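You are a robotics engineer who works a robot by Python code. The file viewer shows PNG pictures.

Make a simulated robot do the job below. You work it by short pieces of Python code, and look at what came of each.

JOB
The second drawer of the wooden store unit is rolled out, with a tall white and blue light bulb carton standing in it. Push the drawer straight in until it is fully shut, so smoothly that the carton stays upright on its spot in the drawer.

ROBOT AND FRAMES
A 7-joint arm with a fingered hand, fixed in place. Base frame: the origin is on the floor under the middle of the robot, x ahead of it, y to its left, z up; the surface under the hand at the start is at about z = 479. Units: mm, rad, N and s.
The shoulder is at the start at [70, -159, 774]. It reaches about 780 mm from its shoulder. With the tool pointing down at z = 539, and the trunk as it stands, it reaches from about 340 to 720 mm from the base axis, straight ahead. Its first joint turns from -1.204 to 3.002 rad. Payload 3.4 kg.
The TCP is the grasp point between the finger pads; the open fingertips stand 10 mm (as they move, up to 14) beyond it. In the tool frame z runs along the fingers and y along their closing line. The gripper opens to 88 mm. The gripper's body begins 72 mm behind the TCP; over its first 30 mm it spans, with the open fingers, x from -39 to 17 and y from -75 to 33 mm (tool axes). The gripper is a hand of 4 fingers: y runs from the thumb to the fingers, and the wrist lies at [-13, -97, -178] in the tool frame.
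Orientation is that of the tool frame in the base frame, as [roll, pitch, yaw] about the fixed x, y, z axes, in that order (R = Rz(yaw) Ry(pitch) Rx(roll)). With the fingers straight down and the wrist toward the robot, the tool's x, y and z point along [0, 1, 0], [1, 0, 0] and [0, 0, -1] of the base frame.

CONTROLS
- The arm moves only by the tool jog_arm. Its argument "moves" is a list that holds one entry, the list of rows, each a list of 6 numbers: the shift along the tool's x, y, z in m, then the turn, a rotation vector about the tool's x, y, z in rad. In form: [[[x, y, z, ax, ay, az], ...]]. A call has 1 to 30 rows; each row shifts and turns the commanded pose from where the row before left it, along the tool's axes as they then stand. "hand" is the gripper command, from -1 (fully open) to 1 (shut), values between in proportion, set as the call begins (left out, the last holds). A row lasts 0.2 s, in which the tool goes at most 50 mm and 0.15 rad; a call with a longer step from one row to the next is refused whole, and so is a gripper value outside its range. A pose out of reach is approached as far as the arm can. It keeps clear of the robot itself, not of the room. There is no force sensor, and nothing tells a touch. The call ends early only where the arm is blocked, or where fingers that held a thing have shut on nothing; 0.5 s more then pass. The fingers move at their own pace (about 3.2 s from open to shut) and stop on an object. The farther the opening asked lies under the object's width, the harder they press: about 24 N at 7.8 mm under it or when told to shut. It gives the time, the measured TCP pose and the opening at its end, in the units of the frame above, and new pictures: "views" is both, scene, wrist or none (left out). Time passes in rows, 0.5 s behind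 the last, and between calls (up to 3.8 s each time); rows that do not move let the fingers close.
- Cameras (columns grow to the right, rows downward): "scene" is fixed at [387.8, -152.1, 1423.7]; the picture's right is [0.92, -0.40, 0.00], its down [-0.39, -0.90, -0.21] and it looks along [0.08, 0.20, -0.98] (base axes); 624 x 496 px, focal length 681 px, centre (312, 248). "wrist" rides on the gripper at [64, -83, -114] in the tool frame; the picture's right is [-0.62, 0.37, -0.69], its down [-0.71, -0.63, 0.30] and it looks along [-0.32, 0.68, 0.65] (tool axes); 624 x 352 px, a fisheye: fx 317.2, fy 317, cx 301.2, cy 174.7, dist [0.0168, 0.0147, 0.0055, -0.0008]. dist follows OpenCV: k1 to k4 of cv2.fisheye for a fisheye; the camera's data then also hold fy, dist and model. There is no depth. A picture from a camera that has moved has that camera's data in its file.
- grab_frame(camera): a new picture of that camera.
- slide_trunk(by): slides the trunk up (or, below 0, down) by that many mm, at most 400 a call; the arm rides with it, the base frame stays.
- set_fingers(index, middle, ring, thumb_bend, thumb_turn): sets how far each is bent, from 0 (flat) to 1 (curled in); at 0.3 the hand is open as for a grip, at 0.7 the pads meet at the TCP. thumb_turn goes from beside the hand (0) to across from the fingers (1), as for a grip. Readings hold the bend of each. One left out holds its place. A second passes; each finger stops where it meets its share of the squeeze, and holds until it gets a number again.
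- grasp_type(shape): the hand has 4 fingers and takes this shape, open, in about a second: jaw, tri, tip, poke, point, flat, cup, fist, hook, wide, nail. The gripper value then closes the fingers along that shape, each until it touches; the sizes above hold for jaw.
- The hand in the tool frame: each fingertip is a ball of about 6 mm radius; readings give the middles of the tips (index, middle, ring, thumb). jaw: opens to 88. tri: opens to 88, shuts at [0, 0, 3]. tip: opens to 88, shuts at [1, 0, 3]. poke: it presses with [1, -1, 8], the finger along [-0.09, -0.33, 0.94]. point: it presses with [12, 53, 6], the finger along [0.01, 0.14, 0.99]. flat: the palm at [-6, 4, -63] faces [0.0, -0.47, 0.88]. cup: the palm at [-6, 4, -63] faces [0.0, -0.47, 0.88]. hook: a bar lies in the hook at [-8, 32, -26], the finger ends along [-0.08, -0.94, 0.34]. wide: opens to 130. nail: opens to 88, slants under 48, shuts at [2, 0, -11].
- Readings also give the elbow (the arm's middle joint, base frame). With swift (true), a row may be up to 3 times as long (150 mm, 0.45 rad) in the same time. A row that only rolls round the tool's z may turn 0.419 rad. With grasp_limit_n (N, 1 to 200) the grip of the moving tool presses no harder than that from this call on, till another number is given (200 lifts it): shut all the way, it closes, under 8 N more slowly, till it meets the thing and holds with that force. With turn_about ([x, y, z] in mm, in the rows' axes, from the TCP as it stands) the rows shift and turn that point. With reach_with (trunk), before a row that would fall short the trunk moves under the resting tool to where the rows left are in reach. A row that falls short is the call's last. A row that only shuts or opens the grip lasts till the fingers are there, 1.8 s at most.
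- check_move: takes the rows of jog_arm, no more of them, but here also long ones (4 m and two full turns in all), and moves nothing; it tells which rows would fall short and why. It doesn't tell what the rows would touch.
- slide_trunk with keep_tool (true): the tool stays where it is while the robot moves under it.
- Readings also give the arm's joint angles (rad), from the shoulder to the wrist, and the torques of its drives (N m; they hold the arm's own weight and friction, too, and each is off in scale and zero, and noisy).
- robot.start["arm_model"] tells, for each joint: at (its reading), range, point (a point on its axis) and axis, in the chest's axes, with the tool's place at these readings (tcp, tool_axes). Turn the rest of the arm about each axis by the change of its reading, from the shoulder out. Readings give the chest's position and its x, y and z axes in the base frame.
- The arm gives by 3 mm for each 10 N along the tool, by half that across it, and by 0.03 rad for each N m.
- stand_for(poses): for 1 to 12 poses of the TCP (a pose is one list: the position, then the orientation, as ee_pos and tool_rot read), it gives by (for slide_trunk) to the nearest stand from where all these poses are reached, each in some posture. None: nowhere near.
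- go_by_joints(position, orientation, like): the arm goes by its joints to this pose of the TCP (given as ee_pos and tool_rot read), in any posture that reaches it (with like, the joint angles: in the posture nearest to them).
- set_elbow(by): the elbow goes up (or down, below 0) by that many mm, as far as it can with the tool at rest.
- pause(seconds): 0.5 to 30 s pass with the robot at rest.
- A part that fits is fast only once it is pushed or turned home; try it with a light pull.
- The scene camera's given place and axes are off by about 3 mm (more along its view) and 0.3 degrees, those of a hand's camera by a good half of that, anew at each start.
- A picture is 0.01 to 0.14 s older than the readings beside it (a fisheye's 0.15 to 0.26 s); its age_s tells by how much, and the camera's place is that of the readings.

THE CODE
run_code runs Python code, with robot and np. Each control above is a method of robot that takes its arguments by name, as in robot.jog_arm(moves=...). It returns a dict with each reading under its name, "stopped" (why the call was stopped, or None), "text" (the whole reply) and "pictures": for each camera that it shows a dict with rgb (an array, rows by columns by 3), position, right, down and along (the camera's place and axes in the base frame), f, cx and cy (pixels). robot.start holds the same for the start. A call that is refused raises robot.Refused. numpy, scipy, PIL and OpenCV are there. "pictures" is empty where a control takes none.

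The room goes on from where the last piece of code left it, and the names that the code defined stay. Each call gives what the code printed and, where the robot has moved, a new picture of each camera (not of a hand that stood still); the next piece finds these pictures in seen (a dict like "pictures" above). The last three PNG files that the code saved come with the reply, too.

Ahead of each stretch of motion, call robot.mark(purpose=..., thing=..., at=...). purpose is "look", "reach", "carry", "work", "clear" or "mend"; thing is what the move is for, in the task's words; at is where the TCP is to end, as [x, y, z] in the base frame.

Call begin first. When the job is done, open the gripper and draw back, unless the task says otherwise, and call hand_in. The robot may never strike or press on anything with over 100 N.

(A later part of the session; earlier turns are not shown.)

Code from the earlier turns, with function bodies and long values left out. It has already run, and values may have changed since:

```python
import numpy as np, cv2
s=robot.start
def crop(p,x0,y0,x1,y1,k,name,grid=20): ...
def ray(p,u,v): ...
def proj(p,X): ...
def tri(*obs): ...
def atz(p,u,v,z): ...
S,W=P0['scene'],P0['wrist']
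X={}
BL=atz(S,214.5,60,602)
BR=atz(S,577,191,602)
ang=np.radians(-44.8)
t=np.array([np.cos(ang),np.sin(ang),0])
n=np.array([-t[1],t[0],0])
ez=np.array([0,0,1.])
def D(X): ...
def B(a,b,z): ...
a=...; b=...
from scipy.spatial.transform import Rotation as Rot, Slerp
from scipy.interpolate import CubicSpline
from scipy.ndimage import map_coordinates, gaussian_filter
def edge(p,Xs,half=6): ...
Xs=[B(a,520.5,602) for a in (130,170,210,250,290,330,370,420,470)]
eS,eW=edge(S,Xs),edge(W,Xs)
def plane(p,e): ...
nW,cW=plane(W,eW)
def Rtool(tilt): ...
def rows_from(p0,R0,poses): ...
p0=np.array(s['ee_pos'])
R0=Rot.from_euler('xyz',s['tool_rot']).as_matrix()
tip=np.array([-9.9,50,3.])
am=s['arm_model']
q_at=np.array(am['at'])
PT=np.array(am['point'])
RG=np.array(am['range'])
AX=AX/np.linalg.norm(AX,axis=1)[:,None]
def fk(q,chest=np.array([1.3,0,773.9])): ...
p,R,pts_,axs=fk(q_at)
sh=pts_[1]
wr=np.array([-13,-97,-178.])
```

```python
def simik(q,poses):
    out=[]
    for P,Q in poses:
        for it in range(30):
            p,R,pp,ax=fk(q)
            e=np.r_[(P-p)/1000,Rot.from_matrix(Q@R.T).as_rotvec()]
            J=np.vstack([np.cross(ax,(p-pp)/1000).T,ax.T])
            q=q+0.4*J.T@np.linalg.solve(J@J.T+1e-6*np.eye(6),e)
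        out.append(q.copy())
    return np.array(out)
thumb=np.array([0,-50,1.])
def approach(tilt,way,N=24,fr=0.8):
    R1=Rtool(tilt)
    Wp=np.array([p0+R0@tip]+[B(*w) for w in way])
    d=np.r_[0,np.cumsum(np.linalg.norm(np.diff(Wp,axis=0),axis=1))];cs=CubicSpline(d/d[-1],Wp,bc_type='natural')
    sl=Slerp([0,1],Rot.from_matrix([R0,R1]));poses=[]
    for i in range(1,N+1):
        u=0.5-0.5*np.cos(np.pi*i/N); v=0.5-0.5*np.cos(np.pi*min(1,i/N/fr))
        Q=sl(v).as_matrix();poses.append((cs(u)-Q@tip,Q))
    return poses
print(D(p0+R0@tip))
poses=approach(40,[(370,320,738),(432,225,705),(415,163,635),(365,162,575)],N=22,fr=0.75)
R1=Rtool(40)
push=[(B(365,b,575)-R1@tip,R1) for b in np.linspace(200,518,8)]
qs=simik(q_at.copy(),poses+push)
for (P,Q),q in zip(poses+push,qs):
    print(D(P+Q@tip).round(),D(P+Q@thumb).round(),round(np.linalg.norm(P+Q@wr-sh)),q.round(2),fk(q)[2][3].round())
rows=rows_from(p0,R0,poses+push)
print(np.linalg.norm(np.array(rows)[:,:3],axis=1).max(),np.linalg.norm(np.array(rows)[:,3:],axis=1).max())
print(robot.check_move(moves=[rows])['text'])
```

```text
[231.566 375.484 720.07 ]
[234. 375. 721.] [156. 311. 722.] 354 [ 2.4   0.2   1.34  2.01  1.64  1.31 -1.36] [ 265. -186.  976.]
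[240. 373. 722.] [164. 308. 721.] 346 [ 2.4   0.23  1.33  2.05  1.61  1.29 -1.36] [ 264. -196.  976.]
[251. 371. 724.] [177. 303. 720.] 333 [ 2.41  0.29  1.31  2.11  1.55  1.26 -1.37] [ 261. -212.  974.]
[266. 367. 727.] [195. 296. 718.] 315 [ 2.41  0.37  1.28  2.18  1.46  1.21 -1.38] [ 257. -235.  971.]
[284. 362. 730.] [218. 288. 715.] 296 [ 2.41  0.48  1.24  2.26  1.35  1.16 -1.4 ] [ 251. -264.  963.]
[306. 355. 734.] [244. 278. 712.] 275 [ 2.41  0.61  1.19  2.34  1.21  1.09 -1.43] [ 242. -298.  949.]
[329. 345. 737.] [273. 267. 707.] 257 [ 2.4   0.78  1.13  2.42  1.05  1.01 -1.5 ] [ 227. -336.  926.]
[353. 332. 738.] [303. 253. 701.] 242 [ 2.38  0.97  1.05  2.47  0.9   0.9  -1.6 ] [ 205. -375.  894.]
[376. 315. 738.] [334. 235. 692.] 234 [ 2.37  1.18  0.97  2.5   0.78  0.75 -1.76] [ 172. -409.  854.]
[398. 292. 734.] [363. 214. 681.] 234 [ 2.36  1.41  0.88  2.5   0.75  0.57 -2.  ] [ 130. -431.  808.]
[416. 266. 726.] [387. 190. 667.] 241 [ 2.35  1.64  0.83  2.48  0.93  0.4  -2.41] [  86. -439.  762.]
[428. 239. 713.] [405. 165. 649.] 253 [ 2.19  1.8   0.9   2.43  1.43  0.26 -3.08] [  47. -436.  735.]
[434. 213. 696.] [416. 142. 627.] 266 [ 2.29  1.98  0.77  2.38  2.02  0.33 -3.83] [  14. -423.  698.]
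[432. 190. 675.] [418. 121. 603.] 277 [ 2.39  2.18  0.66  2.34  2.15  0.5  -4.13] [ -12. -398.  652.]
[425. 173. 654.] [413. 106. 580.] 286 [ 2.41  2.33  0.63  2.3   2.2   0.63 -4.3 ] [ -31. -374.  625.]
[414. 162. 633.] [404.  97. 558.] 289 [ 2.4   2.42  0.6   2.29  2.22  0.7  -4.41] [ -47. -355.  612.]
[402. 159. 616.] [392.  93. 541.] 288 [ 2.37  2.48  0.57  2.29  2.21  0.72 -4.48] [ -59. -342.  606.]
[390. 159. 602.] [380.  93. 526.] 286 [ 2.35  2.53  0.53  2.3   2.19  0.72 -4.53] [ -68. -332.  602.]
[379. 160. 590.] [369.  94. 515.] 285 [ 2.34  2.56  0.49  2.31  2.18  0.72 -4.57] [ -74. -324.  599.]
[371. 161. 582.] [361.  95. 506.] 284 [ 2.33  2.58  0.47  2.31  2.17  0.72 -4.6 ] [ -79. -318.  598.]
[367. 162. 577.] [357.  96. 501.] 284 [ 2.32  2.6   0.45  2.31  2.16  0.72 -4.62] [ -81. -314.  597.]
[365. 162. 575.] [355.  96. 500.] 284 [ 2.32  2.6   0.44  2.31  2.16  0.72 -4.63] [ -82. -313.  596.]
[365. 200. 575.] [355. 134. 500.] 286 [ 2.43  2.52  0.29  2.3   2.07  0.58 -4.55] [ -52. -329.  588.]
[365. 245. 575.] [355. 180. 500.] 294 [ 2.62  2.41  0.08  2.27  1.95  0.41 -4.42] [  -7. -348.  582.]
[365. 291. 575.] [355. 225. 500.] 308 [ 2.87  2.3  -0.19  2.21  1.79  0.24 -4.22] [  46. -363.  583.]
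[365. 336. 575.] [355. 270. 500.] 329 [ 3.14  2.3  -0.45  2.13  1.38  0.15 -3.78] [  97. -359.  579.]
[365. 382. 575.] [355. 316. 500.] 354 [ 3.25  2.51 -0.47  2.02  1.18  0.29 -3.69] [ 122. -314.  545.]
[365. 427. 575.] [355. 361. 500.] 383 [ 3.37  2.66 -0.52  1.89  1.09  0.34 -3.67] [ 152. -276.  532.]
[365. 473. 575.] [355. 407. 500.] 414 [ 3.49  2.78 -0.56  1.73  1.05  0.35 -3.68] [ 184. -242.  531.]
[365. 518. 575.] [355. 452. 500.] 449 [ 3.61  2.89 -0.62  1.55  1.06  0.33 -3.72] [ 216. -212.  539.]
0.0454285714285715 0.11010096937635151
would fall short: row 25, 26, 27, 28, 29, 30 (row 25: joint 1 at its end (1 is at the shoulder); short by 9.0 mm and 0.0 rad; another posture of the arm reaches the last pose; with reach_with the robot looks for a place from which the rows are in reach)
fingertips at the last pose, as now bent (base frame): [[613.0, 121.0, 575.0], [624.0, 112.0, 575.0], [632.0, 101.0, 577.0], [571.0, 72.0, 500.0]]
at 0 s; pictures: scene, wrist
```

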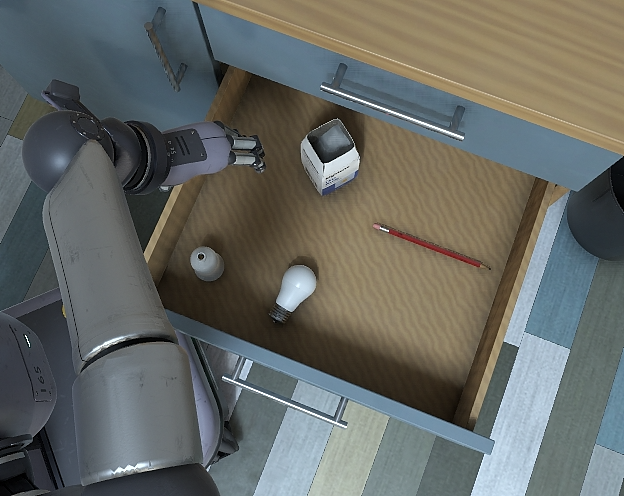

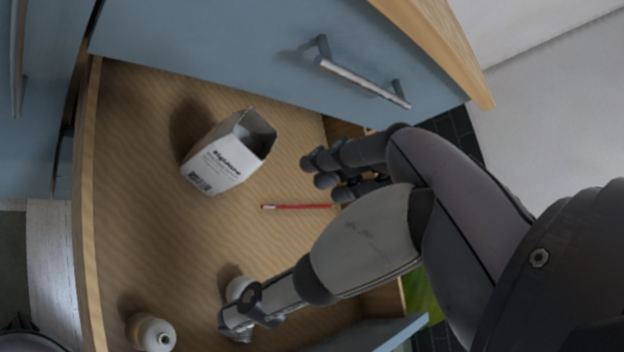

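```python
def rod(a,th):
    K=np.array([[0,-a[2],a[1]],[a[2],0,-a[0]],[-a[1],a[0],0]]);return np.eye(3)+np.sin(th)*K+(1-np.cos(th))*K@K
TCP0=np.array(am['tcp']);TA=np.array(am['tool_axes']).T;U_,_,V_=np.linalg.svd(TA);TA=U_@V_
def fk(q,dz=0):
    chest=np.array([1.3,0,773.9+dz])
    R=np.eye(3);T=np.zeros(3);pts=[];axs=[]
    for i in range(7):
        pts.append(R@PT[i]+T);axs.append(R@AX[i])
        Ri=rod(AX[i],q[i]-q_at[i])
        T=R@(PT[i]-Ri@PT[i])+T;R=R@Ri
    return R@TCP0+T+chest,R@TA,np.array(pts)+chest,np.array(axs)
def jac(q,P,Q,dz=0):
    p,R,pp,ax=fk(q,dz)
    e=np.r_[(P-p)/1000,cv2.Rodrigues(Q@R.T)[0].ravel()]
    return e,np.vstack([np.cross(ax,(p-pp)/1000).T,ax.T])
def ik(q,P,Q,dz=0,its=60):
    for it in range(its):
        e,J=jac(q,P,Q,dz)
        if np.linalg.norm(e)<1e-4: return q,True
        dq=J.T@np.linalg.solve(J@J.T+1e-4*np.eye(6),e); dq*=min(1,0.3/np.abs(dq).max())
        q=np.clip(q+dq,RG[:,0],RG[:,1])
    return q,False
rng=np.random.default_rng(0)
for tilt in (45,):
  R1=Rtool(tilt)
  for b in (162,340,518):
    sol=[]
    for k in range(120):
        q,ok=ik(rng.uniform(RG[:,0],RG[:,1]),B(375,b,575)-R1@tip,R1)
        if ok and all(np.abs(q-x).max()>0.35 for x in sol): sol.append(q)
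    print(tilt,b)
    for q in sorted(sol,key=lambda q:fk(q)[2][3][2]): print('  ',q.round(2),fk(q)[2][3].round())
```

```text
45 162
   [-0.14 -0.31 -2.29  2.33 -1.74 -1.77 -1.15] [ 52. -94. 501.]
   [-0.14 -0.31 -2.29  2.33  1.4   1.77  1.99] [ 53. -94. 501.]
   [-0.42 -0.   -2.49  2.33  1.6   1.37  2.02] [ -23. -175.  510.]
   [ 2.34  2.57  0.49  2.33 -1.12 -0.73 -1.3 ] [ -75. -322.  598.]
   [2.21 2.38 0.49 2.33 2.26 0.56 1.66] [ -69. -361.  638.]
   [ 2.15  2.31  0.5   2.33 -0.75 -0.5  -1.59] [ -63. -375.  656.]
   [ 1.99  2.14  0.56  2.33 -0.32 -0.4  -1.96] [ -44. -403.  696.]
   [1.98 2.12 0.57 2.33 2.86 0.4  1.14] [ -43. -404.  699.]
   [ 1.71  1.96  0.73  2.33 -2.86  0.4   0.64] [ -14. -424.  741.]
   [ 1.55  1.91  0.85  2.33  0.48 -0.43 -2.68] [  -1. -430.  757.]
   [ 1.23  1.84  1.1   2.33 -2.42  0.49  0.25] [  19. -435.  779.]
   [ 0.86  1.81  1.43  2.33 -2.27  0.56  0.12] [  38. -437.  797.]
   [ 0.48  1.81  1.76  2.33 -2.15  0.63  0.03] [  57. -437.  812.]
   [ 0.    1.87  2.17  2.33 -2.    0.74 -0.07] [  87. -433.  834.]
   [ 2.95  1.22 -0.82  2.33 -1.94  0.81 -0.11] [ 105. -428.  845.]
   [ 1.98  0.21 -0.57  2.33  1.83 -1.94  2.97] [ 329. -233.  859.]
   [ 1.98  0.22 -0.56  2.33 -1.31  1.94 -0.17] [ 328. -234.  859.]
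   [-0.41  2.01  2.48  2.33  1.3  -0.93  2.98] [ 134. -419.  861.]
   [ 2.59  1.04 -0.58  2.33  1.37 -1.04  2.95] [ 159. -407.  872.]
   [ 2.2   0.57 -0.5   2.33  1.63 -1.55  2.91] [ 271. -320.  888.]
   [ 2.35  0.79 -0.5   2.33 -1.63  1.3  -0.23] [ 221. -367.  888.]
45 340
   [ 0.15  0.97  2.56  2.14 -2.22 -0.17 -0.05] [ 121. -380.  608.]
   [ 0.2   1.    2.5   2.14  0.76  0.14 -3.  ] [ 126. -385.  617.]
   [ 0.29  1.06  2.38  2.14 -2.86 -0.1   0.67] [ 135. -393.  633.]
   [ 0.36  1.09  2.3   2.14 -0.15  0.1  -2.02] [ 141. -397.  643.]
   [ 0.39  1.1   2.26  2.14  2.86 -0.1   1.26] [ 143. -398.  647.]
   [ 0.47  1.13  2.17  2.14 -0.61  0.12 -1.52] [ 150. -401.  657.]
   [ 0.55  1.15  2.08  2.14  2.35 -0.14  1.83] [ 154. -404.  665.]
   [ 0.71  1.18  1.9   2.14 -1.    0.2  -1.07] [ 164. -407.  680.]
   [ 0.88  1.19  1.7   2.14  2.04 -0.25  2.22] [ 173. -408.  695.]
   [ 1.11  1.19  1.45  2.14 -1.17  0.33 -0.8 ] [ 185. -408.  714.]
   [ 1.21  1.19  1.33  2.14  1.96 -0.36  2.38] [ 191. -407.  722.]
   [ 1.61  1.1   0.88  2.14  1.93 -0.52  2.53] [ 217. -398.  762.]
   [ 1.62  1.1   0.86  2.14 -1.21  0.53 -0.61] [ 218. -398.  763.]
   [ 1.92  0.9   0.48  2.14 -1.19  0.76 -0.46] [ 254. -369.  813.]
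   [ 2.    0.77  0.35  2.14  1.99 -0.88  2.75] [ 271. -346.  836.]
   [ 2.01 -0.4  -0.34  2.14 -0.58  1.78  0.34] [319. -58. 860.]
   [ 2.01 -0.4  -0.34  2.14  2.56 -1.78 -2.81] [319. -58. 861.]
   [ 2.11  0.31  0.05  2.14 -1.    1.28 -0.15] [ 315. -243.  886.]
45 518
   [0.49 0.24 2.57 1.57 0.94 0.47 2.69] [ 222. -210.  543.]
   [ 0.49  0.24  2.57  1.57 -2.2  -0.47 -0.46] [ 222. -210.  543.]
   [ 0.73  0.48  2.16  1.57 -2.49 -0.23  0.19] [ 257. -265.  592.]
   [ 0.78  0.5   2.1   1.57  0.54  0.21 -2.79] [ 262. -271.  601.]
   [ 0.85  0.53  1.99  1.57 -2.86 -0.18  0.7 ] [ 270. -278.  616.]
   [ 0.88  0.54  1.95  1.57  0.17  0.17 -2.31] [ 273. -280.  621.]
   [ 0.99  0.57  1.8   1.57 -0.26  0.18 -1.78] [ 284. -286.  642.]
   [ 0.99  0.57  1.79  1.57  2.86 -0.18  1.39] [ 284. -287.  643.]
   [ 1.1   0.59  1.65  1.57 -0.59  0.22 -1.34] [ 294. -289.  664.]
   [ 1.2   0.59  1.52  1.57  2.39 -0.26  2.05] [ 302. -289.  682.]
   [ 1.51  0.51  1.08  1.57 -0.94  0.47 -0.59] [ 326. -273.  745.]
   [ 1.72  0.36  0.76  1.57  2.23 -0.66  2.81] [ 339. -240.  794.]
   [ 1.76  0.32  0.69  1.57 -0.9   0.7  -0.28] [ 341. -230.  804.]
   [ 1.93  0.03  0.34  1.57 -0.77  0.94  0.01] [ 343. -158.  846.]
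   [ 1.98 -0.4  -0.09  1.57 -0.51  1.19  0.4 ] [319. -51. 851.]
   [ 1.96 -0.11  0.2   1.57  2.45 -1.03 -3.  ] [ 338. -123.  855.]
at 0 s; pictures: none, as the robot has not moved
```

```python
for qg in ([2.35,0.79,-0.5,2.33,-1.63,1.3,-0.23],[0.86,1.81,1.43,2.33,-2.27,0.56,0.12]):
  qg=np.array(qg)
  for u in np.linspace(0,1,11):
    q=q_at+(qg-q_at)*u;p,R,pp,_=fk(q);print(D(p+R@tip).round(),D(p+R@thumb).round(),D(pp[5]).round(),D(R@np.array([0,.6,.8])).round(2),D(R[:,0]).round(2))
  print()
def simik(q,poses,dz=0,sub=2):
    out=[];errs=[]
    for P,Q in poses:
        for it in range(6):
            e,J=jac(q,P,Q,dz)
            dq=J.T@np.linalg.solve(J@J.T+1e-5*np.eye(6),e)
            q=q+dq*(0.5 if it<2 else 1)
        out.append(q.copy())
    return np.array(out)
import time
for dz in (0,100,200):
  for tilt in (25,35,45):
    for fr in (0.4,0.6,0.9):
        R1=Rtool(tilt)
        poses=approach(tilt,[(370,330,730),(420,225,705),(405,163,635),(365,162,575)],N=22,fr=fr)
        push=[(B(365,b,575)-R1@tip,R1) for b in np.linspace(200,518,8)]
        qs=simik(ik(q_at.copy(),p0,R0,dz)[0],poses+push,dz)
        print(dz,tilt,fr,qs[21].round(2),qs[-1].round(2),'margin',np.minimum(qs-RG[:,0],RG[:,1]-qs).min(0).round(2),'q6min',abs(qs[:,5]).min().round(2))
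```

```text
[232. 377. 720.] [154. 314. 722.] [130. 272. 901.] [ 0.43  0.42 -0.8 ] [-0.7   0.71 -0.  ]
[329. 393. 728.] [247. 340. 704.] [181. 276. 865.] [ 0.62  0.48 -0.62] [-0.62  0.78 -0.02]
[409. 392. 740.] [331. 348. 694.] [232. 270. 829.] [ 0.75  0.51 -0.42] [-0.57  0.82 -0.04]
[469. 381. 748.] [401. 342. 685.] [280. 252. 792.] [ 0.81  0.54 -0.23] [-0.57  0.82 -0.07]
[508. 364. 749.] [453. 326. 674.] [323. 223. 756.] [ 0.8   0.59 -0.07] [-0.6   0.8  -0.11]
[527. 344. 738.] [486. 302. 656.] [358. 185. 721.] [0.74 0.67 0.04] [-0.66  0.74 -0.16]
[529. 320. 714.] [498. 273. 630.] [383. 140. 688.] [0.64 0.76 0.08] [-0.74  0.64 -0.21]
[513. 291. 680.] [492. 237. 597.] [398.  89. 658.] [0.51 0.86 0.06] [-0.83  0.51 -0.24]
[482. 254. 640.] [466. 194. 561.] [402.  36. 633.] [ 0.36  0.93 -0.01] [-0.91  0.35 -0.22]
[435. 211. 601.] [423. 144. 527.] [395. -19. 613.] [ 0.19  0.98 -0.09] [-0.98  0.18 -0.14]
[375. 160. 572.] [365.  87. 503.] [378. -71. 599.] [-0.    0.99 -0.15] [-1. -0.  0.]

[232. 377. 720.] [154. 314. 722.] [130. 272. 901.] [ 0.43  0.42 -0.8 ] [-0.7   0.71 -0.  ]
[287. 422. 744.] [206. 363. 730.] [185. 269. 888.] [ 0.42  0.63 -0.65] [-0.67  0.7   0.25]
[346. 443. 765.] [263. 395. 737.] [239. 261. 862.] [ 0.44  0.77 -0.45] [-0.64  0.63  0.45]
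[403. 441. 779.] [319. 404. 739.] [288. 244. 827.] [ 0.48  0.84 -0.24] [-0.62  0.52  0.59]
[451. 418. 783.] [368. 393. 732.] [330. 219. 785.] [ 0.51  0.86 -0.04] [-0.64  0.41  0.64]
[481. 382. 777.] [403. 364. 715.] [361. 185. 739.] [0.5  0.86 0.12] [-0.71  0.32  0.63]
[489. 340. 760.] [421. 324. 688.] [383. 143. 695.] [0.45 0.86 0.24] [-0.79  0.26  0.55]
[478. 298. 731.] [422. 277. 650.] [394.  94. 656.] [0.36 0.89 0.28] [-0.88  0.22  0.43]
[451. 258. 690.] [409. 224. 604.] [396.  40. 626.] [0.24 0.94 0.23] [-0.95  0.17  0.28]
[414. 215. 636.] [389. 163. 554.] [390. -15. 606.] [0.11 0.99 0.09] [-0.99  0.1   0.12]
[375. 162. 575.] [366.  90. 505.] [378. -70. 599.] [-0.    0.99 -0.14] [-1.   -0.   -0.01]

0 25 0.4 [ 2.21  1.73 -0.04  2.13 -2.35  0.92  0.02] [ 3.74  2.8  -0.93  1.35 -2.72  0.28  0.24] margin [-0.77 -0.23  1.23 -0.05  0.15  0.71  1.67] q6min 0.26
0 25 0.6 [ 1.54  1.54  0.53  2.13 -2.17  1.06 -0.11] [ 1.35  0.37  1.02  1.35 -1.32  0.91 -0.27] margin [ 0.55  0.6   1.23 -0.02  0.48  0.7   1.65] q6min 0.41
0 25 0.9 [ 2.22  1.97  0.07  2.13  0.49 -0.78 -2.88] [ 3.71  2.82 -0.87  1.35  0.26 -0.27 -2.78] margin [-0.74 -0.26  1.23 -0.06  1.22  0.69  0.12] q6min 0.06
0 35 0.4 [ 1.61  1.79  0.63  2.25 -2.39  0.69  0.11] [ 1.48  0.43  0.97  1.5  -1.13  0.74 -0.38] margin [ 0.55  0.61  1.23 -0.02  0.27  0.71  1.66] q6min 0.22
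0 35 0.6 [ 1.77  1.85  0.51  2.25 -2.5   0.64  0.2 ] [ 1.63  0.3   0.72  1.5  -1.01  0.9  -0.26] margin [0.55 0.6  1.23 0.   0.2  0.7  1.56] q6min 0.11
0 35 0.9 [ 2.36  2.67  0.41  2.25  2.24  0.78 -4.75] [ 3.68  2.8  -0.79  1.5   1.55  0.11 -4.08] margin [-0.72 -0.23  1.23 -0.04  0.61  0.69 -1.75] q6min 0.11
0 45 0.4 [ 4.43  1.28 -2.1   2.36  0.72 -0.47 -2.91] [ 4.63  2.63 -2.03  1.59  2.26 -0.48 -3.81] margin [-1.71 -0.06  0.3   0.    0.6   0.71 -0.87] q6min 0.04
0 45 0.6 [ 2.3   2.56  0.49  2.36  2.03  0.7  -4.46] [ 3.6   2.93 -0.56  1.59  0.89  0.49 -3.58] margin [-0.63 -0.36  1.23  0.04  0.78  0.7  -1.46] q6min 0.21
0 45 0.9 [ 2.3   2.57  0.49  2.36  2.01  0.71 -4.45] [ 3.59  2.94 -0.54  1.59  0.89  0.5  -3.6 ] margin [-0.63 -0.38  1.23 -0.02  0.83  0.69 -1.45] q6min 0.31
100 25 0.4 [ 1.37  0.69  0.07  1.75 -1.57  1.85 -0.34] [ 1.22  0.03  0.55  0.87 -1.1   1.2   0.01] margin [0.66 0.43 1.42 0.04 1.26 0.16 1.94] q6min 1.15
100 25 0.6 [ 1.29  0.95  0.34  1.75 -1.79  1.6  -0.31] [ 1.15  0.12  0.79  0.87 -1.32  1.1  -0.03] margin [0.66 0.49 1.41 0.04 1.   0.41 1.91] q6min 1.01
100 25 0.9 [ 2.6   2.92  0.29  1.75 -0.84 -1.14 -2.  ] [ 3.53  3.33 -0.06  0.87 -1.08 -0.79 -2.25] margin [-0.56 -0.77  1.41  0.01  1.46  0.82  0.75] q6min 0.15
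100 35 0.4 [ 1.52  1.04  0.19  1.91 -1.78  1.38 -0.32] [ 1.31  0.21  0.77  1.14 -1.21  0.93 -0.15] margin [0.67 0.49 1.42 0.03 1.02 0.63 1.93] q6min 0.93
100 35 0.6 [ 1.44  1.17  0.35  1.91 -1.89  1.26 -0.29] [ 1.26  0.25  0.87  1.14 -1.29  0.87 -0.18] margin [0.66 0.49 1.41 0.04 0.49 0.75 1.91] q6min 0.55
100 35 0.9 [ 2.42  2.34  0.    1.91 -0.23 -0.71 -2.38] [ 3.6   2.95 -0.72  1.14 -0.46 -0.32 -2.27] margin [-0.63 -0.39  1.41  0.01  1.46  0.82  0.62] q6min 0.05
100 45 0.4 [ 2.29  1.95 -0.05  2.06 -2.78  0.51  0.34] [ 3.79  2.76 -1.07  1.3  -2.93  0.03  0.54] margin [-0.83 -0.19  1.42  0.03 -0.09  0.83  1.92] q6min 0.01
100 45 0.6 [ 1.6   1.43  0.37  2.06 -2.01  0.84 -0.22] [ 1.34  0.34  0.94  1.3  -1.17  0.64 -0.34] margin [0.66 0.49 1.41 0.05 0.28 0.83 1.91] q6min 0.18
100 45 0.9 [ 5.54  0.53 -2.89  2.06 -0.99 -0.74 -1.71] [ 6.71  0.2  -3.8   1.3  -1.62 -0.27 -1.13] margin [-3.75  0.48 -1.23  0.01  1.18  0.82  1.14] q6min 0.15
200 25 0.4 [ 0.96  0.27 -0.14  1.23 -0.99  2.15 -0.07] [ 1.45 -0.11  0.25  1.42 -0.64  1.63 -0.17] margin [ 0.85  0.27  1.62  0.03  1.78 -0.19  2.2 ] q6min 1.11
200 25 0.6 [ 0.97  0.41  0.05  1.23 -1.22  2.03 -0.14] [ 1.38  0.03  0.48  1.34 -0.84  1.49 -0.24] margin [ 0.85  0.28  1.62  0.03  1.58 -0.04  2.17] q6min 1.11
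200 25 0.9 [ 0.93  0.59  0.32  1.23 -1.5   1.86 -0.18] [ 1.53  0.35  0.83  1.88 -1.04  1.4  -0.59] margin [0.84 0.29 1.61 0.03 1.33 0.15 2.16] q6min 1.08
200 35 0.4 [ 1.13  0.39 -0.08  1.46 -1.18  1.95 -0.19] [ 0.77 -0.18  0.15  0.02 -0.99  0.96  0.43] margin [ 0.85  0.22  1.62 -0.01  1.62  0.05  2.19] q6min 0.96
200 35 0.6 [ 1.12  0.56  0.12  1.46 -1.4   1.78 -0.24] [ 0.77 -0.18  0.36  0.02 -1.19  0.96  0.43] margin [ 0.84  0.22  1.61 -0.02  1.41  0.22  2.16] q6min 0.96
200 35 0.9 [ 1.07  0.75  0.36  1.46 -1.61  1.6  -0.25] [ 0.77 -0.18  0.58  0.01 -1.42  0.96  0.44] margin [ 0.83  0.22  1.61 -0.02  1.22  0.41  2.15] q6min 0.96
200 45 0.4 [ 1.29  0.58  0.01  1.66 -1.36  1.63 -0.29] [ 1.17 -0.04  0.4   0.77 -1.03  0.91  0.1 ] margin [0.85 0.32 1.62 0.19 1.45 0.37 2.18] q6min 0.91
200 45 0.6 [ 1.26  0.77  0.2   1.66 -1.55  1.45 -0.31] [ 1.13  0.03  0.6   0.77 -1.2   0.84  0.05] margin [0.84 0.32 1.61 0.19 1.25 0.56 2.16] q6min 0.84
200 45 0.9 [ 1.19  0.93  0.4   1.66 -1.69  1.29 -0.3 ] [ 1.09  0.08  0.76  0.77 -1.34  0.78  0.03] margin [0.81 0.32 1.61 0.16 1.12 0.71 2.15] q6min 0.67
at 0 s; pictures: none, as the robot has not moved
```

```python
def Rht(head,tilt):
    return Rot.from_euler('z',np.radians(head-45.2)).as_matrix()@Rtool(tilt)
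ss=lambda x:0.5-0.5*np.cos(np.pi*np.clip(x,0,1))
def approach2(tilt,way,N=22,ft=0.55,h0=0.1,h1=0.9):
    Wp=np.array([p0+R0@tip]+[B(*w) for w in way])
    d=np.r_[0,np.cumsum(np.linalg.norm(np.diff(Wp,axis=0),axis=1))];cs=CubicSpline(d/d[-1],Wp,bc_type='natural')
    poses=[]
    for i in range(1,N+1):
        x=i/N;Q=Rht(45.2*ss((x-h0)/(h1-h0)),90+(tilt-90)*ss(x/ft));poses.append((cs(ss(x))-Q@tip,Q))
    return poses
boxes={'front':([105,180,430],[600,196,598]),'handle':([262,141,530],[438,180,555]),'inside':([120,196,430],[585,520,565]),'carton':([245,425,470],[330,512,600]),'h1':([262,480,704],[438,520,718]),'cab':([-400,495,0],[630,900,805])}
hp=[([5,49,2],7),([-10,50,3],7),([-23,50,0],7),([0,-50,1],8),([0,-50,-35],14),([-5,-45,-75],30),([-10,-20,-95],45),([-13,-97,-178],60),([64,-83,-114],30)]
def clear(P,Q):
    best=(1e9,None)
    for c,r in hp:
        x=D(P+Q@np.array(c))
        for k,(lo,hi) in boxes.items():
            dd=np.linalg.norm(np.maximum(0,np.maximum(np.array(lo)-x,x-np.array(hi))))-r
            if dd<best[0]: best=(round(dd),k,c)
    return best
tilt=35;R1=Rtool(tilt)
poses=approach2(tilt,[(390,375,735),(480,315,722),(480,232,700),(428,168,642),(362,162,575)],N=22,ft=0.55,h0=0.1,h1=0.9)
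push=[(B(362,b,575)-R1@tip,R1) for b in np.linspace(200,522,8)]
qs=simik(q_at.copy(),poses+push)
for (P,Q),q in zip(poses+push,qs):
    print(D(P+Q@tip).round(),D(P+Q@thumb).round(),round(np.linalg.norm(P+Q@wr-sh)),q.round(2),fk(q)[2][3].round(),clear(P,Q))
rows=rows_from(p0,R0,poses+push)
print(np.linalg.norm(np.array(rows)[:22,:3],axis=1).max(),np.linalg.norm(np.array(rows)[:,3:],axis=1).max())
print(robot.check_move(moves=[rows])['text'])
```

```text
[234. 376. 721.] [156. 312. 721.] 355 [ 2.4   0.19  1.33  2.01  1.64  1.32 -1.35] [ 264. -184.  977.] (95, 'h1', [5, 49, 2])
[242. 377. 722.] [165. 314. 717.] 348 [ 2.41  0.2   1.31  2.04  1.59  1.31 -1.32] [ 262. -187.  978.] (91, 'h1', [5, 49, 2])
[256. 379. 724.] [179. 315. 712.] 337 [ 2.43  0.22  1.28  2.09  1.5   1.29 -1.27] [ 259. -191.  980.] (87, 'h1', [5, 49, 2])
[274. 381. 727.] [199. 317. 705.] 322 [ 2.45  0.24  1.22  2.15  1.36  1.27 -1.21] [ 257. -200.  981.] (83, 'h1', [5, 49, 2])
[298. 382. 730.] [226. 319. 697.] 304 [ 2.45  0.29  1.15  2.22  1.18  1.25 -1.15] [ 255. -212.  980.] (82, 'h1', [5, 49, 2])
[325. 383. 733.] [260. 321. 689.] 287 [ 2.45  0.35  1.04  2.3   0.94  1.23 -1.07] [ 256. -230.  974.] (83, 'h1', [5, 49, 2])
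[357. 381. 735.] [298. 321. 680.] 273 [ 2.42  0.44  0.92  2.35  0.65  1.21 -1.01] [ 257. -257.  961.] (85, 'h1', [5, 49, 2])
[391. 375. 735.] [340. 316. 671.] 266 [ 2.38  0.57  0.78  2.38  0.32  1.17 -0.98] [ 255. -292.  940.] (93, 'h1', [5, 49, 2])
[428. 361. 732.] [384. 306. 661.] 269 [ 2.35  0.74  0.65  2.37 -0.02  1.08 -0.94] [ 242. -335.  911.] (88, 'inside', [0, -50, 1])
[461. 340. 727.] [423. 287. 651.] 280 [ 2.33  0.94  0.54  2.33 -0.35  0.92 -0.89] [ 216. -376.  878.] (72, 'front', [64, -83, -114])
[482. 309. 721.] [450. 257. 641.] 288 [ 2.34  1.17  0.46  2.29 -0.66  0.73 -0.82] [ 175. -411.  840.] (54, 'front', [64, -83, -114])
[488. 272. 713.] [460. 219. 632.] 289 [ 2.43  1.48  0.38  2.29 -0.93  0.46 -0.77] [ 115. -436.  785.] (33, 'front', [0, -50, 1])
[481. 234. 701.] [456. 179. 620.] 286 [ 2.52  1.9   0.4   2.3  -1.17  0.05 -0.76] [  46. -427.  694.] (14, 'front', [0, -50, 1])
[466. 203. 684.] [445. 147. 603.] 286 [ 2.6   2.31  0.47  2.3  -1.19 -0.38 -0.93] [   1. -374.  608.] (25, 'front', [0, -50, 1])
[448. 181. 663.] [430. 124. 582.] 288 [ 2.56  2.47  0.53  2.3  -1.1  -0.58 -1.11] [ -24. -343.  585.] (24, 'handle', [0, -50, 1])
[428. 168. 642.] [413. 110. 562.] 290 [ 2.52  2.57  0.54  2.29 -1.04 -0.7  -1.23] [ -43. -322.  575.] (23, 'handle', [0, -50, 1])
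[410. 162. 623.] [397. 104. 542.] 293 [ 2.48  2.64  0.53  2.28 -1.01 -0.78 -1.33] [ -55. -306.  571.] (24, 'front', [-10, 50, 3])
[393. 161. 606.] [382. 102. 526.] 295 [ 2.46  2.68  0.5   2.27 -1.   -0.82 -1.4 ] [ -64. -294.  569.] (14, 'front', [-10, 50, 3])
[380. 161. 593.] [370. 102. 512.] 296 [ 2.44  2.72  0.48  2.26 -1.01 -0.85 -1.45] [ -71. -285.  567.] (12, 'front', [-10, 50, 3])
[370. 161. 583.] [360. 102. 502.] 296 [ 2.42  2.75  0.45  2.26 -1.01 -0.86 -1.49] [ -77. -277.  567.] (12, 'front', [-10, 50, 3])
[364. 162. 577.] [354. 103. 496.] 296 [ 2.41  2.77  0.44  2.26 -1.02 -0.86 -1.52] [ -81. -272.  566.] (11, 'front', [-10, 50, 3])
[362. 162. 575.] [352. 103. 494.] 297 [ 2.41  2.78  0.43  2.26 -1.02 -0.86 -1.53] [ -82. -270.  566.] (11, 'front', [-10, 50, 3])
[362. 200. 575.] [352. 141. 494.] 298 [ 2.5   2.73  0.3   2.25 -1.12 -0.75 -1.46] [ -58. -278.  555.] (-5, 'front', [-23, 50, 0])
[362. 246. 575.] [352. 187. 494.] 306 [ 2.65  2.68  0.13  2.22 -1.24 -0.62 -1.37] [ -22. -285.  541.] (-21, 'handle', [-10, -20, -95])
[362. 292. 575.] [352. 233. 494.] 320 [ 2.81  2.66 -0.04  2.16 -1.38 -0.51 -1.26] [  18. -288.  530.] (-37, 'front', [-10, -20, -95])
[362. 338. 575.] [352. 279. 494.] 341 [ 2.98  2.67 -0.19  2.07 -1.53 -0.44 -1.13] [  59. -281.  521.] (-36, 'inside', [-10, -20, -95])
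[362. 384. 575.] [352. 325. 494.] 365 [ 3.14  2.73 -0.31  1.96 -1.67 -0.41 -1.02] [  98. -262.  514.] (-57, 'handle', [-13, -97, -178])
[362. 430. 575.] [352. 371. 494.] 394 [ 3.28  2.83 -0.38  1.83 -1.77 -0.4  -0.97] [ 133. -235.  511.] (-60, 'inside', [-13, -97, -178])
[362. 476. 575.] [352. 417. 494.] 426 [ 3.4   2.93 -0.44  1.67 -1.81 -0.38 -0.98] [ 167. -206.  514.] (-60, 'inside', [-13, -97, -178])
[362. 522. 575.] [352. 463. 494.] 460 [ 3.53  3.03 -0.48  1.49 -1.77 -0.36 -1.05] [ 200. -177.  525.] (-60, 'inside', [-13, -97, -178])
0.0425732800147171 0.13271451289843597
every row is in reach
fingertips at the last pose, as now bent (base frame): [[614.0, 126.0, 575.0], [625.0, 117.0, 575.0], [633.0, 106.0, 577.0], [577.0, 81.0, 494.0]]
at 0 s; pictures: scene, wrist
```

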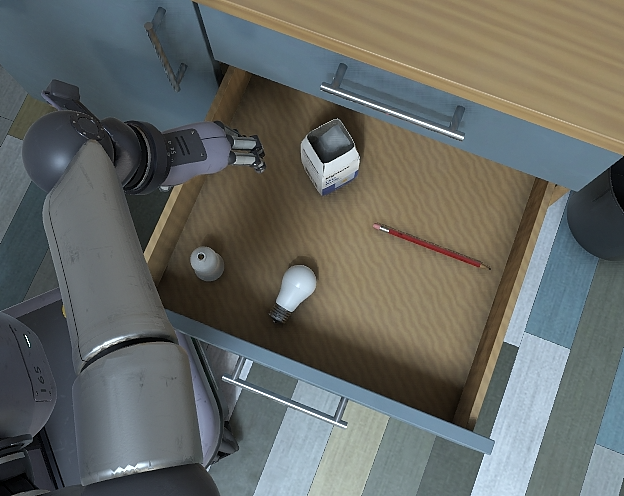

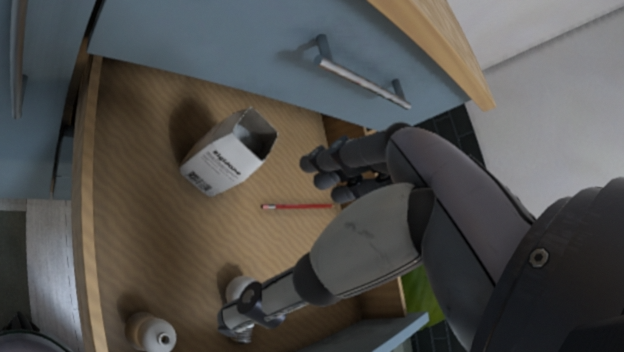

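```python
def fastsim(q,poses,dz=0):
    out=[]
    for P,Q in poses:
        for g in (0.5,1,1):
            e,J=jac(q,P,Q,dz); q=q+g*J.T@np.linalg.solve(J@J.T+1e-5*np.eye(6),e)
        out.append(q.copy())
    return np.array(out)
HP=np.array([c for c,r in hp],float);HR=np.array([r for c,r in hp]);LO=np.array([b[0] for b in boxes.values()]);HI=np.array([b[1] for b in boxes.values()]);DM=np.array([t,n,ez])
def clr(P,Q):
    x=((P+HP@Q.T)@DM.T)[:,None,:]
    return (np.linalg.norm(np.maximum(0,np.maximum(LO-x,x-HI)),axis=2)-HR[:,None]).min(1)
def mk(x,N=22):
    return approach2(x[0],[x[1:4],x[4:7],x[7:10],(365,160,575)],N=N,ft=x[10],h0=x[11],h1=x[12])
def cost(x,verbose=False):
    if not(30<=x[0]<=42) or x[10]<0.2 or x[10]>1 or x[11]<0 or x[12]>1 or x[12]-x[11]<0.2: return 1e6
    poses=mk(x);R1=Rtool(x[0]);push=[(B(365,b,575)-R1@tip,R1) for b in np.linspace(200,522,8)]
    qs=fastsim(q_at.copy(),poses+push)
    c=np.array([clr(*p) for p in poses]);rw=np.array(rows_from(p0,R0,poses))
    h=lambda v:np.maximum(0,v)
    L=np.linalg.norm(rw[:,:3],axis=1).sum()
    terms=[L,5*h(0.7-qs[:,5].min()),5*h(qs[:,1].max()-1.3),20*h(qs[:,3].max()-2.43),0.1*h(25-c[:,3:].min()),0.1*h(12-c[:,:3].min()),50*h(np.linalg.norm(rw[:,3:],axis=1).max()-0.145),2*h(np.abs(np.diff(qs,axis=0)).max()-0.35)]
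    if verbose:
        print(np.round(terms,2))
        for (P,Q),q in zip(poses+push,qs): print(D(P+Q@tip).round(),D(P+Q@thumb).round(),D(P+Q@wr).round(),q.round(2),fk(q)[2][3].round(),clr(P,Q).min().round())
    return sum(terms)
x=np.array([35,390,360,735,450,240,705,415,165,640,0.6,0.0,0.65]);sig=np.array([2,15,15,10,15,15,10,10,8,8,.05,.05,.05])
best=cost(x);t0=time.time();k=0
while time.time()-t0<50:
    k+=1;y=x+sig*rng.normal(size=13)*(rng.random(13)<0.4)*rng.choice([0.3,1,2]);y[11]=max(0,y[11]);y[0]=np.clip(y[0],30,42);c=cost(y)
    if c<best:x,best=y,c
print(k,best,x.round(2));cost(x,True)
```

```text
2044 5.011026561804274 [ 30.   498.35 376.31 731.68 409.82 238.02 715.74 462.36 177.99 687.
   0.59   0.     0.75]
[0.72 1.5  2.46 0.   0.   0.   0.   0.34]
[237. 376. 720.] [160. 312. 721.] [134. 268. 899.] [ 2.4   0.2   1.33  2.01  1.63  1.31 -1.36] [ 265. -187.  976.] 94.0
[254. 379. 721.] [178. 314. 717.] [148. 263. 893.] [ 2.4   0.24  1.3   2.05  1.56  1.28 -1.37] [ 265. -198.  974.] 86.0
[281. 384. 722.] [208. 316. 711.] [171. 255. 883.] [ 2.4   0.31  1.24  2.09  1.44  1.23 -1.39] [ 264. -217.  970.] 80.0
[318. 390. 724.] [249. 320. 703.] [205. 245. 868.] [ 2.39  0.4   1.16  2.14  1.26  1.16 -1.4 ] [ 263. -243.  962.] 75.0
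[362. 396. 726.] [298. 325. 695.] [248. 234. 848.] [ 2.36  0.51  1.06  2.17  1.03  1.06 -1.42] [ 261. -274.  946.] 69.0
[409. 402. 728.] [352. 331. 685.] [299. 221. 825.] [ 2.31  0.65  0.97  2.17  0.76  0.93 -1.43] [ 258. -308.  922.] 65.0
[453. 405. 730.] [404. 335. 676.] [351. 207. 800.] [ 2.22  0.78  0.93  2.12  0.46  0.78 -1.42] [ 252. -340.  890.] 63.0
[487. 402. 731.] [446. 335. 668.] [397. 191. 774.] [ 2.1   0.92  0.95  2.05  0.16  0.62 -1.36] [ 242. -366.  855.] 75.0
[502. 389. 732.] [469. 327. 660.] [427. 169. 749.] [ 1.93  1.05  1.06  2.02 -0.17  0.48 -1.23] [ 227. -388.  819.] 87.0
[490. 365. 731.] [464. 307. 654.] [431. 139. 726.] [ 1.75  1.19  1.2   2.08 -0.51  0.41 -1.06] [ 201. -408.  787.] 72.0
[455. 328. 729.] [434. 274. 647.] [412. 100. 707.] [ 1.6   1.34  1.3   2.22 -0.83  0.4  -0.86] [ 162. -424.  769.] 55.0
[420. 285. 725.] [403. 234. 640.] [391.  56. 692.] [ 1.49  1.51  1.32  2.36 -1.2   0.4  -0.6 ] [ 115. -436.  764.] 47.0
[409. 242. 717.] [394. 192. 631.] [392.  13. 680.] [ 1.45  1.68  1.29  2.41 -1.72  0.4  -0.14] [  66. -439.  767.] 25.0
[433. 206. 705.] [421. 155. 620.] [426. -24. 669.] [ 1.38  1.78  1.33  2.3  -2.23  0.5   0.37] [  38. -438.  774.] 25.0
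[461. 180. 689.] [450. 128. 603.] [460. -51. 652.] [ 1.31  1.79  1.36  2.15 -2.42  0.65  0.57] [  37. -437.  777.] 43.0
[464. 166. 667.] [454. 114. 581.] [466. -65. 630.] [ 1.27  1.78  1.31  2.09 -2.45  0.75  0.56] [  39. -438.  777.] 33.0
[447. 160. 643.] [437. 108. 557.] [450. -71. 606.] [ 1.25  1.77  1.23  2.11 -2.42  0.79  0.44] [  40. -438.  775.] 25.0
[423. 158. 620.] [413. 106. 535.] [426. -72. 583.] [ 1.23  1.75  1.15  2.14 -2.36  0.82  0.3 ] [  43. -438.  772.] 24.0
[399. 159. 601.] [389. 107. 515.] [402. -72. 564.] [ 1.2   1.72  1.07  2.17 -2.31  0.85  0.16] [  50. -439.  768.] 15.0
[381. 159. 587.] [371. 108. 501.] [384. -71. 550.] [ 1.18  1.68  1.01  2.18 -2.26  0.88  0.04] [  59. -439.  763.] 14.0
[369. 160. 578.] [359. 108. 492.] [372. -70. 541.] [ 1.17  1.66  0.98  2.19 -2.23  0.9  -0.03] [  65. -439.  760.] 13.0
[365. 160. 575.] [355. 108. 489.] [368. -70. 538.] [ 1.16  1.64  0.97  2.19 -2.22  0.91 -0.05] [  67. -439.  758.] 13.0
[365. 200. 575.] [355. 148. 489.] [368. -30. 538.] [ 1.19  1.52  0.99  2.18 -2.07  0.86 -0.16] [ 102. -436.  745.] -6.0
[365. 246. 575.] [355. 194. 489.] [368.  16. 538.] [ 1.2   1.36  1.03  2.15 -1.88  0.82 -0.28] [ 142. -427.  731.] -28.0
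[365. 292. 575.] [355. 240. 489.] [368.  62. 538.] [ 1.21  1.21  1.09  2.09 -1.72  0.79 -0.37] [ 181. -411.  719.] -37.0
[365. 338. 575.] [355. 286. 489.] [368. 108. 538.] [ 1.21  1.06  1.14  2.   -1.59  0.76 -0.44] [ 216. -390.  707.] -45.0
[365. 384. 575.] [355. 332. 489.] [368. 154. 538.] [ 1.21  0.92  1.19  1.89 -1.49  0.74 -0.47] [ 247. -364.  697.] -60.0
[365. 430. 575.] [355. 378. 489.] [368. 200. 538.] [ 1.22  0.77  1.23  1.76 -1.43  0.71 -0.48] [ 273. -334.  689.] -60.0
[365. 476. 575.] [355. 424. 489.] [368. 246. 538.] [ 1.22  0.62  1.26  1.6  -1.39  0.68 -0.45] [ 296. -300.  683.] -60.0
[365. 522. 575.] [355. 470. 489.] [368. 292. 538.] [ 1.22  0.47  1.29  1.41 -1.4   0.65 -0.39] [ 315. -261.  678.] -60.0
at 0 s; pictures: none, as the robot has not moved
```

```python
DZ=110
q=q_at.copy()
for d_ in np.linspace(0,DZ,8): q,_=ik(q,p0,R0,d_)
qstart=q.copy();print(qstart.round(2))
def mk(x,N=20):
    return approach2(x[0],[x[1:4],x[4:7],(365,160,575)],N=N,ft=x[7],h0=x[8],h1=x[9])
def cost(x,verbose=False):
    if not(33<=x[0]<=42) or x[7]<0.2 or x[7]>1 or x[8]<0 or x[9]>1 or x[9]-x[8]<0.2: return 1e6
    poses=mk(x);R1=Rtool(x[0]);push=[(B(365,b,575)-R1@tip,R1) for b in np.linspace(200,522,8)]
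    qs=fastsim(qstart.copy(),poses+push,DZ)
    c=np.array([clr(*p) for p in poses]);rw=np.array(rows_from(p0,R0,poses))
    h=lambda v:np.maximum(0,v)
    L=np.linalg.norm(rw[:,:3],axis=1).sum()
    terms=[L,5*h(0.7-qs[:,5].min()),5*h(qs[:,1].max()-1.25),20*h(qs[:,3].max()-2.43),0.1*h(25-c[:,3:].min()),0.1*h(12-c[:,:3].min()),50*h(np.linalg.norm(rw[:,3:],axis=1).max()-0.145),2*h(np.abs(np.diff(qs,axis=0)).max()-0.35)]
    if verbose:
        print(np.round(terms,2))
        for (P,Q),q in zip(poses+push,qs): print(D(P+Q@tip).round(),D(P+Q@thumb).round(),D(P+Q@wr).round(),q.round(2),fk(q,DZ)[2][3].round(),clr(P,Q).min().round())
    return sum(terms)
x=np.array([37,385,320,725,400,180,655,0.65,0.0,0.7]);sig=np.array([2,15,15,10,12,10,10,.05,.05,.05])
best=cost(x);t0=time.time();k=0
while time.time()-t0<40:
    k+=1;y=x+sig*rng.normal(size=10)*(rng.random(10)<0.4)*rng.choice([0.3,1,2]);y[8]=max(0,y[8]);y[0]=np.clip(y[0],33,42);c=cost(y)
    if c<best:x,best=y,c
print(k,best,x.round(2));cost(x,True)
```

```text
[ 2.26  0.06  1.15  2.1   1.39  1.19 -1.08]
1908 0.46416388074769804 [ 41.18 413.78 300.3  712.01 382.23 162.53 648.83   0.66   0.02   1.  ]
[0.46 0.   0.   0.   0.   0.   0.   0.  ]
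[235. 375. 720.] [157. 312. 721.] [131. 268. 899.] [ 2.26  0.07  1.14  2.11  1.37  1.19 -1.07] [ 296. -152. 1053.] 96.0
[245. 374. 720.] [168. 310. 717.] [138. 261. 894.] [ 2.27  0.09  1.11  2.14  1.31  1.18 -1.05] [ 295. -157. 1055.] 93.0
[261. 372. 720.] [185. 306. 712.] [150. 250. 885.] [ 2.28  0.12  1.07  2.19  1.21  1.17 -1.01] [ 293. -166. 1056.] 92.0
[283. 369. 720.] [210. 302. 705.] [167. 235. 872.] [ 2.29  0.16  0.99  2.25  1.06  1.16 -0.96] [ 292. -179. 1056.] 95.0
[309. 365. 721.] [239. 297. 696.] [190. 217. 856.] [ 2.29  0.22  0.9   2.32  0.85  1.16 -0.9 ] [ 292. -197. 1053.] 99.0
[337. 359. 720.] [273. 290. 686.] [218. 195. 836.] [ 2.27  0.3   0.78  2.37  0.6   1.17 -0.84] [ 293. -221. 1045.] 106.0
[365. 349. 719.] [307. 280. 676.] [249. 171. 814.] [ 2.25  0.4   0.64  2.41  0.31  1.18 -0.79] [ 291. -250. 1033.] 103.0
[390. 335. 718.] [338. 266. 665.] [280. 143. 791.] [ 2.22  0.51  0.5   2.42 -0.    1.19 -0.75] [ 285. -283. 1017.] 89.0
[408. 314. 714.] [363. 247. 655.] [308. 110. 767.] [ 2.2   0.64  0.35  2.43 -0.32  1.18 -0.71] [ 273. -317.  999.] 68.0
[417. 285. 709.] [377. 220. 644.] [328.  72. 745.] [ 2.2   0.76  0.19  2.42 -0.64  1.18 -0.65] [ 254. -348.  983.] 43.0
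[415. 251. 702.] [382. 187. 632.] [339.  31. 723.] [ 2.22  0.87  0.02  2.42 -0.94  1.19 -0.59] [ 232. -372.  970.] 26.0
[407. 217. 691.] [378. 153. 618.] [345.  -8. 703.] [ 2.23  0.94 -0.14  2.39 -1.19  1.22 -0.51] [ 216. -386.  961.] 25.0
[396. 188. 676.] [372. 124. 602.] [348. -40. 685.] [ 2.21  0.97 -0.26  2.35 -1.38  1.28 -0.45] [ 211. -393.  953.] 42.0
[386. 168. 658.] [365. 103. 584.] [350. -62. 667.] [ 2.14  0.99 -0.29  2.3  -1.51  1.31 -0.42] [ 210. -396.  941.] 40.0
[378. 159. 638.] [361.  93. 564.] [354. -73. 646.] [ 2.03  1.01 -0.24  2.22 -1.59  1.32 -0.4 ] [ 211. -399.  923.] 38.0
[373. 156. 617.] [358.  90. 543.] [358. -76. 626.] [ 1.9   1.02 -0.15  2.14 -1.65  1.32 -0.39] [ 214. -400.  904.] 23.0
[369. 157. 600.] [357.  90. 526.] [362. -76. 608.] [ 1.79  1.01 -0.06  2.07 -1.67  1.33 -0.37] [ 220. -397.  888.] 16.0
[367. 159. 586.] [356.  91. 512.] [365. -74. 595.] [ 1.7   1.   -0.    2.02 -1.69  1.34 -0.36] [ 226. -393.  876.] 14.0
[365. 160. 578.] [355.  92. 504.] [367. -73. 586.] [ 1.65  0.98  0.03  1.98 -1.69  1.35 -0.35] [ 230. -390.  868.] 13.0
[365. 160. 575.] [355.  93. 501.] [368. -73. 584.] [ 1.63  0.97  0.04  1.97 -1.69  1.35 -0.35] [ 231. -389.  866.] 13.0
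[365. 200. 575.] [355. 133. 501.] [368. -33. 584.] [ 1.6   0.91  0.15  1.96 -1.59  1.29 -0.36] [ 248. -376.  862.] -5.0
[365. 246. 575.] [355. 179. 501.] [368.  13. 584.] [ 1.57  0.82  0.27  1.93 -1.48  1.24 -0.37] [ 268. -358.  857.] -14.0
[365. 292. 575.] [355. 225. 501.] [368.  59. 584.] [ 1.54  0.73  0.37  1.88 -1.38  1.18 -0.38] [ 286. -336.  852.] -37.0
[365. 338. 575.] [355. 271. 501.] [368. 105. 584.] [ 1.52  0.63  0.46  1.8  -1.28  1.13 -0.36] [ 303. -312.  846.] -30.0
[365. 384. 575.] [355. 317. 501.] [368. 151. 584.] [ 1.49  0.52  0.54  1.69 -1.2   1.07 -0.34] [ 318. -286.  840.] -31.0
[365. 430. 575.] [355. 363. 501.] [368. 197. 584.] [ 1.46  0.42  0.6   1.56 -1.14  1.01 -0.3 ] [ 329. -257.  833.] -59.0
[365. 476. 575.] [355. 409. 501.] [368. 243. 584.] [ 1.43  0.31  0.65  1.39 -1.11  0.94 -0.25] [ 337. -226.  824.] -41.0
[365. 522. 575.] [355. 455. 501.] [368. 289. 584.] [ 1.38  0.18  0.69  1.19 -1.1   0.86 -0.16] [ 341. -192.  811.] -41.0
at 0 s; pictures: none, as the robot has not moved
```

```python
TILT=40;R1=Rtool(TILT)
pre=B(365,160,575)-R1@tip
robot.mark(purpose='reach',thing='second drawer',at=[float(v) for v in pre])
r=robot.slide_trunk(by=110,keep_tool=True);print(r['text'])
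p0=np.array(r['ee_pos']);R0=Rot.from_euler('xyz',r['tool_rot']).as_matrix()
x[0]=TILT;x[3]+=3
poses=mk(x);push=[(B(365,b,575)-R1@tip,R1) for b in np.linspace(200,525,8)]
print('clear',min(clr(*p)[3:].min() for p in poses))
c=robot.check_move(moves=[rows_from(p0,R0,poses+push)]);print(c['text'])
if r['stopped'] is None and c['text'].startswith('every row'):
    r=robot.jog_arm(moves=[rows_from(p0,R0,poses)]);print(r['text'])
def tips(r):
    R=Rot.from_euler('xyz',r['tool_rot']).as_matrix();return np.array([D(np.array(r['ee_pos'])+R@np.array(f)) for f in r['fingertips']])
print(pre,tips(r))
```

```text
t: 2.3
ee_pos: [379.2, 112.9, 720.8]
tool_rot: [-3.14, -0.003, 1.572]
finger_gap: 87.6
shape: jaw
bend: [0.3, 0.3, 0.3, 0.3, 0.97]
fingertips: [[5.0, 48.7, 2.2], [-9.9, 50.0, 3.0], [-23.2, 49.6, 0.4], [-0.1, -50.0, 1.2]]
joint angles: [2.251, 0.061, 1.15, 2.091, 1.386, 1.19, -1.086]
joint torques: [8.76, 3.84, 4.26, -1.81, -0.3, 0.17, 0.1]
elbow: [295.2, -149.9, 1050.8]
trunk travel left (down, up): [-507.0, 333.0]
chest position: [0.2, -0.6, 883.2]
chest axes: [[1.0, 0.0, -0.0005], [0.0, 1.0, 0.0003], [0.0005, -0.0003, 1.0]]
clear 24.510294801753403
every row is in reach
fingertips at the last pose, as now bent (base frame): [[618.0, 125.0, 578.0], [629.0, 117.0, 578.0], [637.0, 105.0, 580.0], [576.0, 76.0, 502.0]]
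t: 7.6
ee_pos: [340.6, -158.7, 542.8]
tool_rot: [2.271, 0.006, 2.357]
finger_gap: 87.6
shape: jaw
bend: [0.3, 0.3, 0.3, 0.3, 0.97]
fingertips: [[5.0, 48.7, 2.2], [-9.9, 50.0, 3.0], [-23.2, 49.6, 0.4], [-0.1, -50.0, 1.2]]
joint angles: [1.632, 0.944, 0.031, 1.974, -1.669, 1.388, -0.363]
joint torques: [6.22, 0.48, 1.17, 1.88, -0.26, 0.52, 0.13]
elbow: [233.7, -386.1, 867.6]
joints allow a turn about the tool's z of: [4.887, -3.665]
trunk travel left (down, up): [-507.0, 333.0]
chest position: [0.8, -1.6, 883.8]
chest axes: [[1.0, 0.0, -0.0002], [0.0, 1.0, 0.0015], [0.0002, -0.0015, 1.0]]
[ 340.444 -161.12   538.626] [[348.379 160.467 578.593]
 [363.28  161.876 579.161]
 [376.565 159.595 580.61 ]
 [353.755  96.088 503.793]]
at 8 s; pictures: scene, wrist
```

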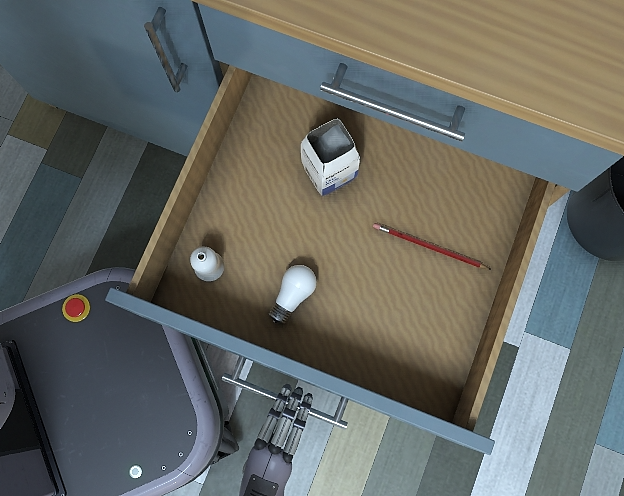

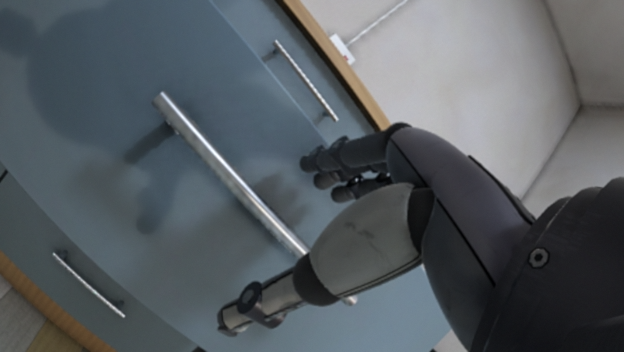

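```python
S1,W1=seen['scene'],seen['wrist']
print({k:v for k,v in W1.items() if k!='rgb'},D(W1['position']))
crop(W1,100,20,400,320,4,'a.png')
crop(S1,200,330,380,460,6,'b.png')
for a in (250,300,350): print(a,proj(W1,B(a,180,593)),proj(W1,B(a,180,597)))
for f in tips(r): print(proj(S1,B(*f)),proj(W1,B(*f)))
```

```text
{'position': array([ 194.6, -212.9,  552. ]), 'right': array([ 0.229, -0.643,  0.731]), 'down': array([ 0.387, -0.629, -0.674]), 'along': array([0.893, 0.437, 0.104]), 'f': 317.2, 'cx': 301.2, 'cy': 174.7, 'fy': 317.0, 'dist': array([ 0.017,  0.015,  0.005, -0.001]), 'model': 'fisheye', 'age_s': 0.18} [288.099 -13.946 552.   ]
250 [217.294  27.724] [222.421  23.794]
300 [269.011  89.028] [273.851  84.976]
350 [317.928 148.748] [322.332 144.721]
[284.505 389.73 ] [309.981 166.16 ]
[296.321 393.219] [324.765 182.987]
[305.808 399.129] [340.404 197.321]
[272.099 438.806] [234.967 321.693]
at 8 s; pictures: a.png, b.png
```

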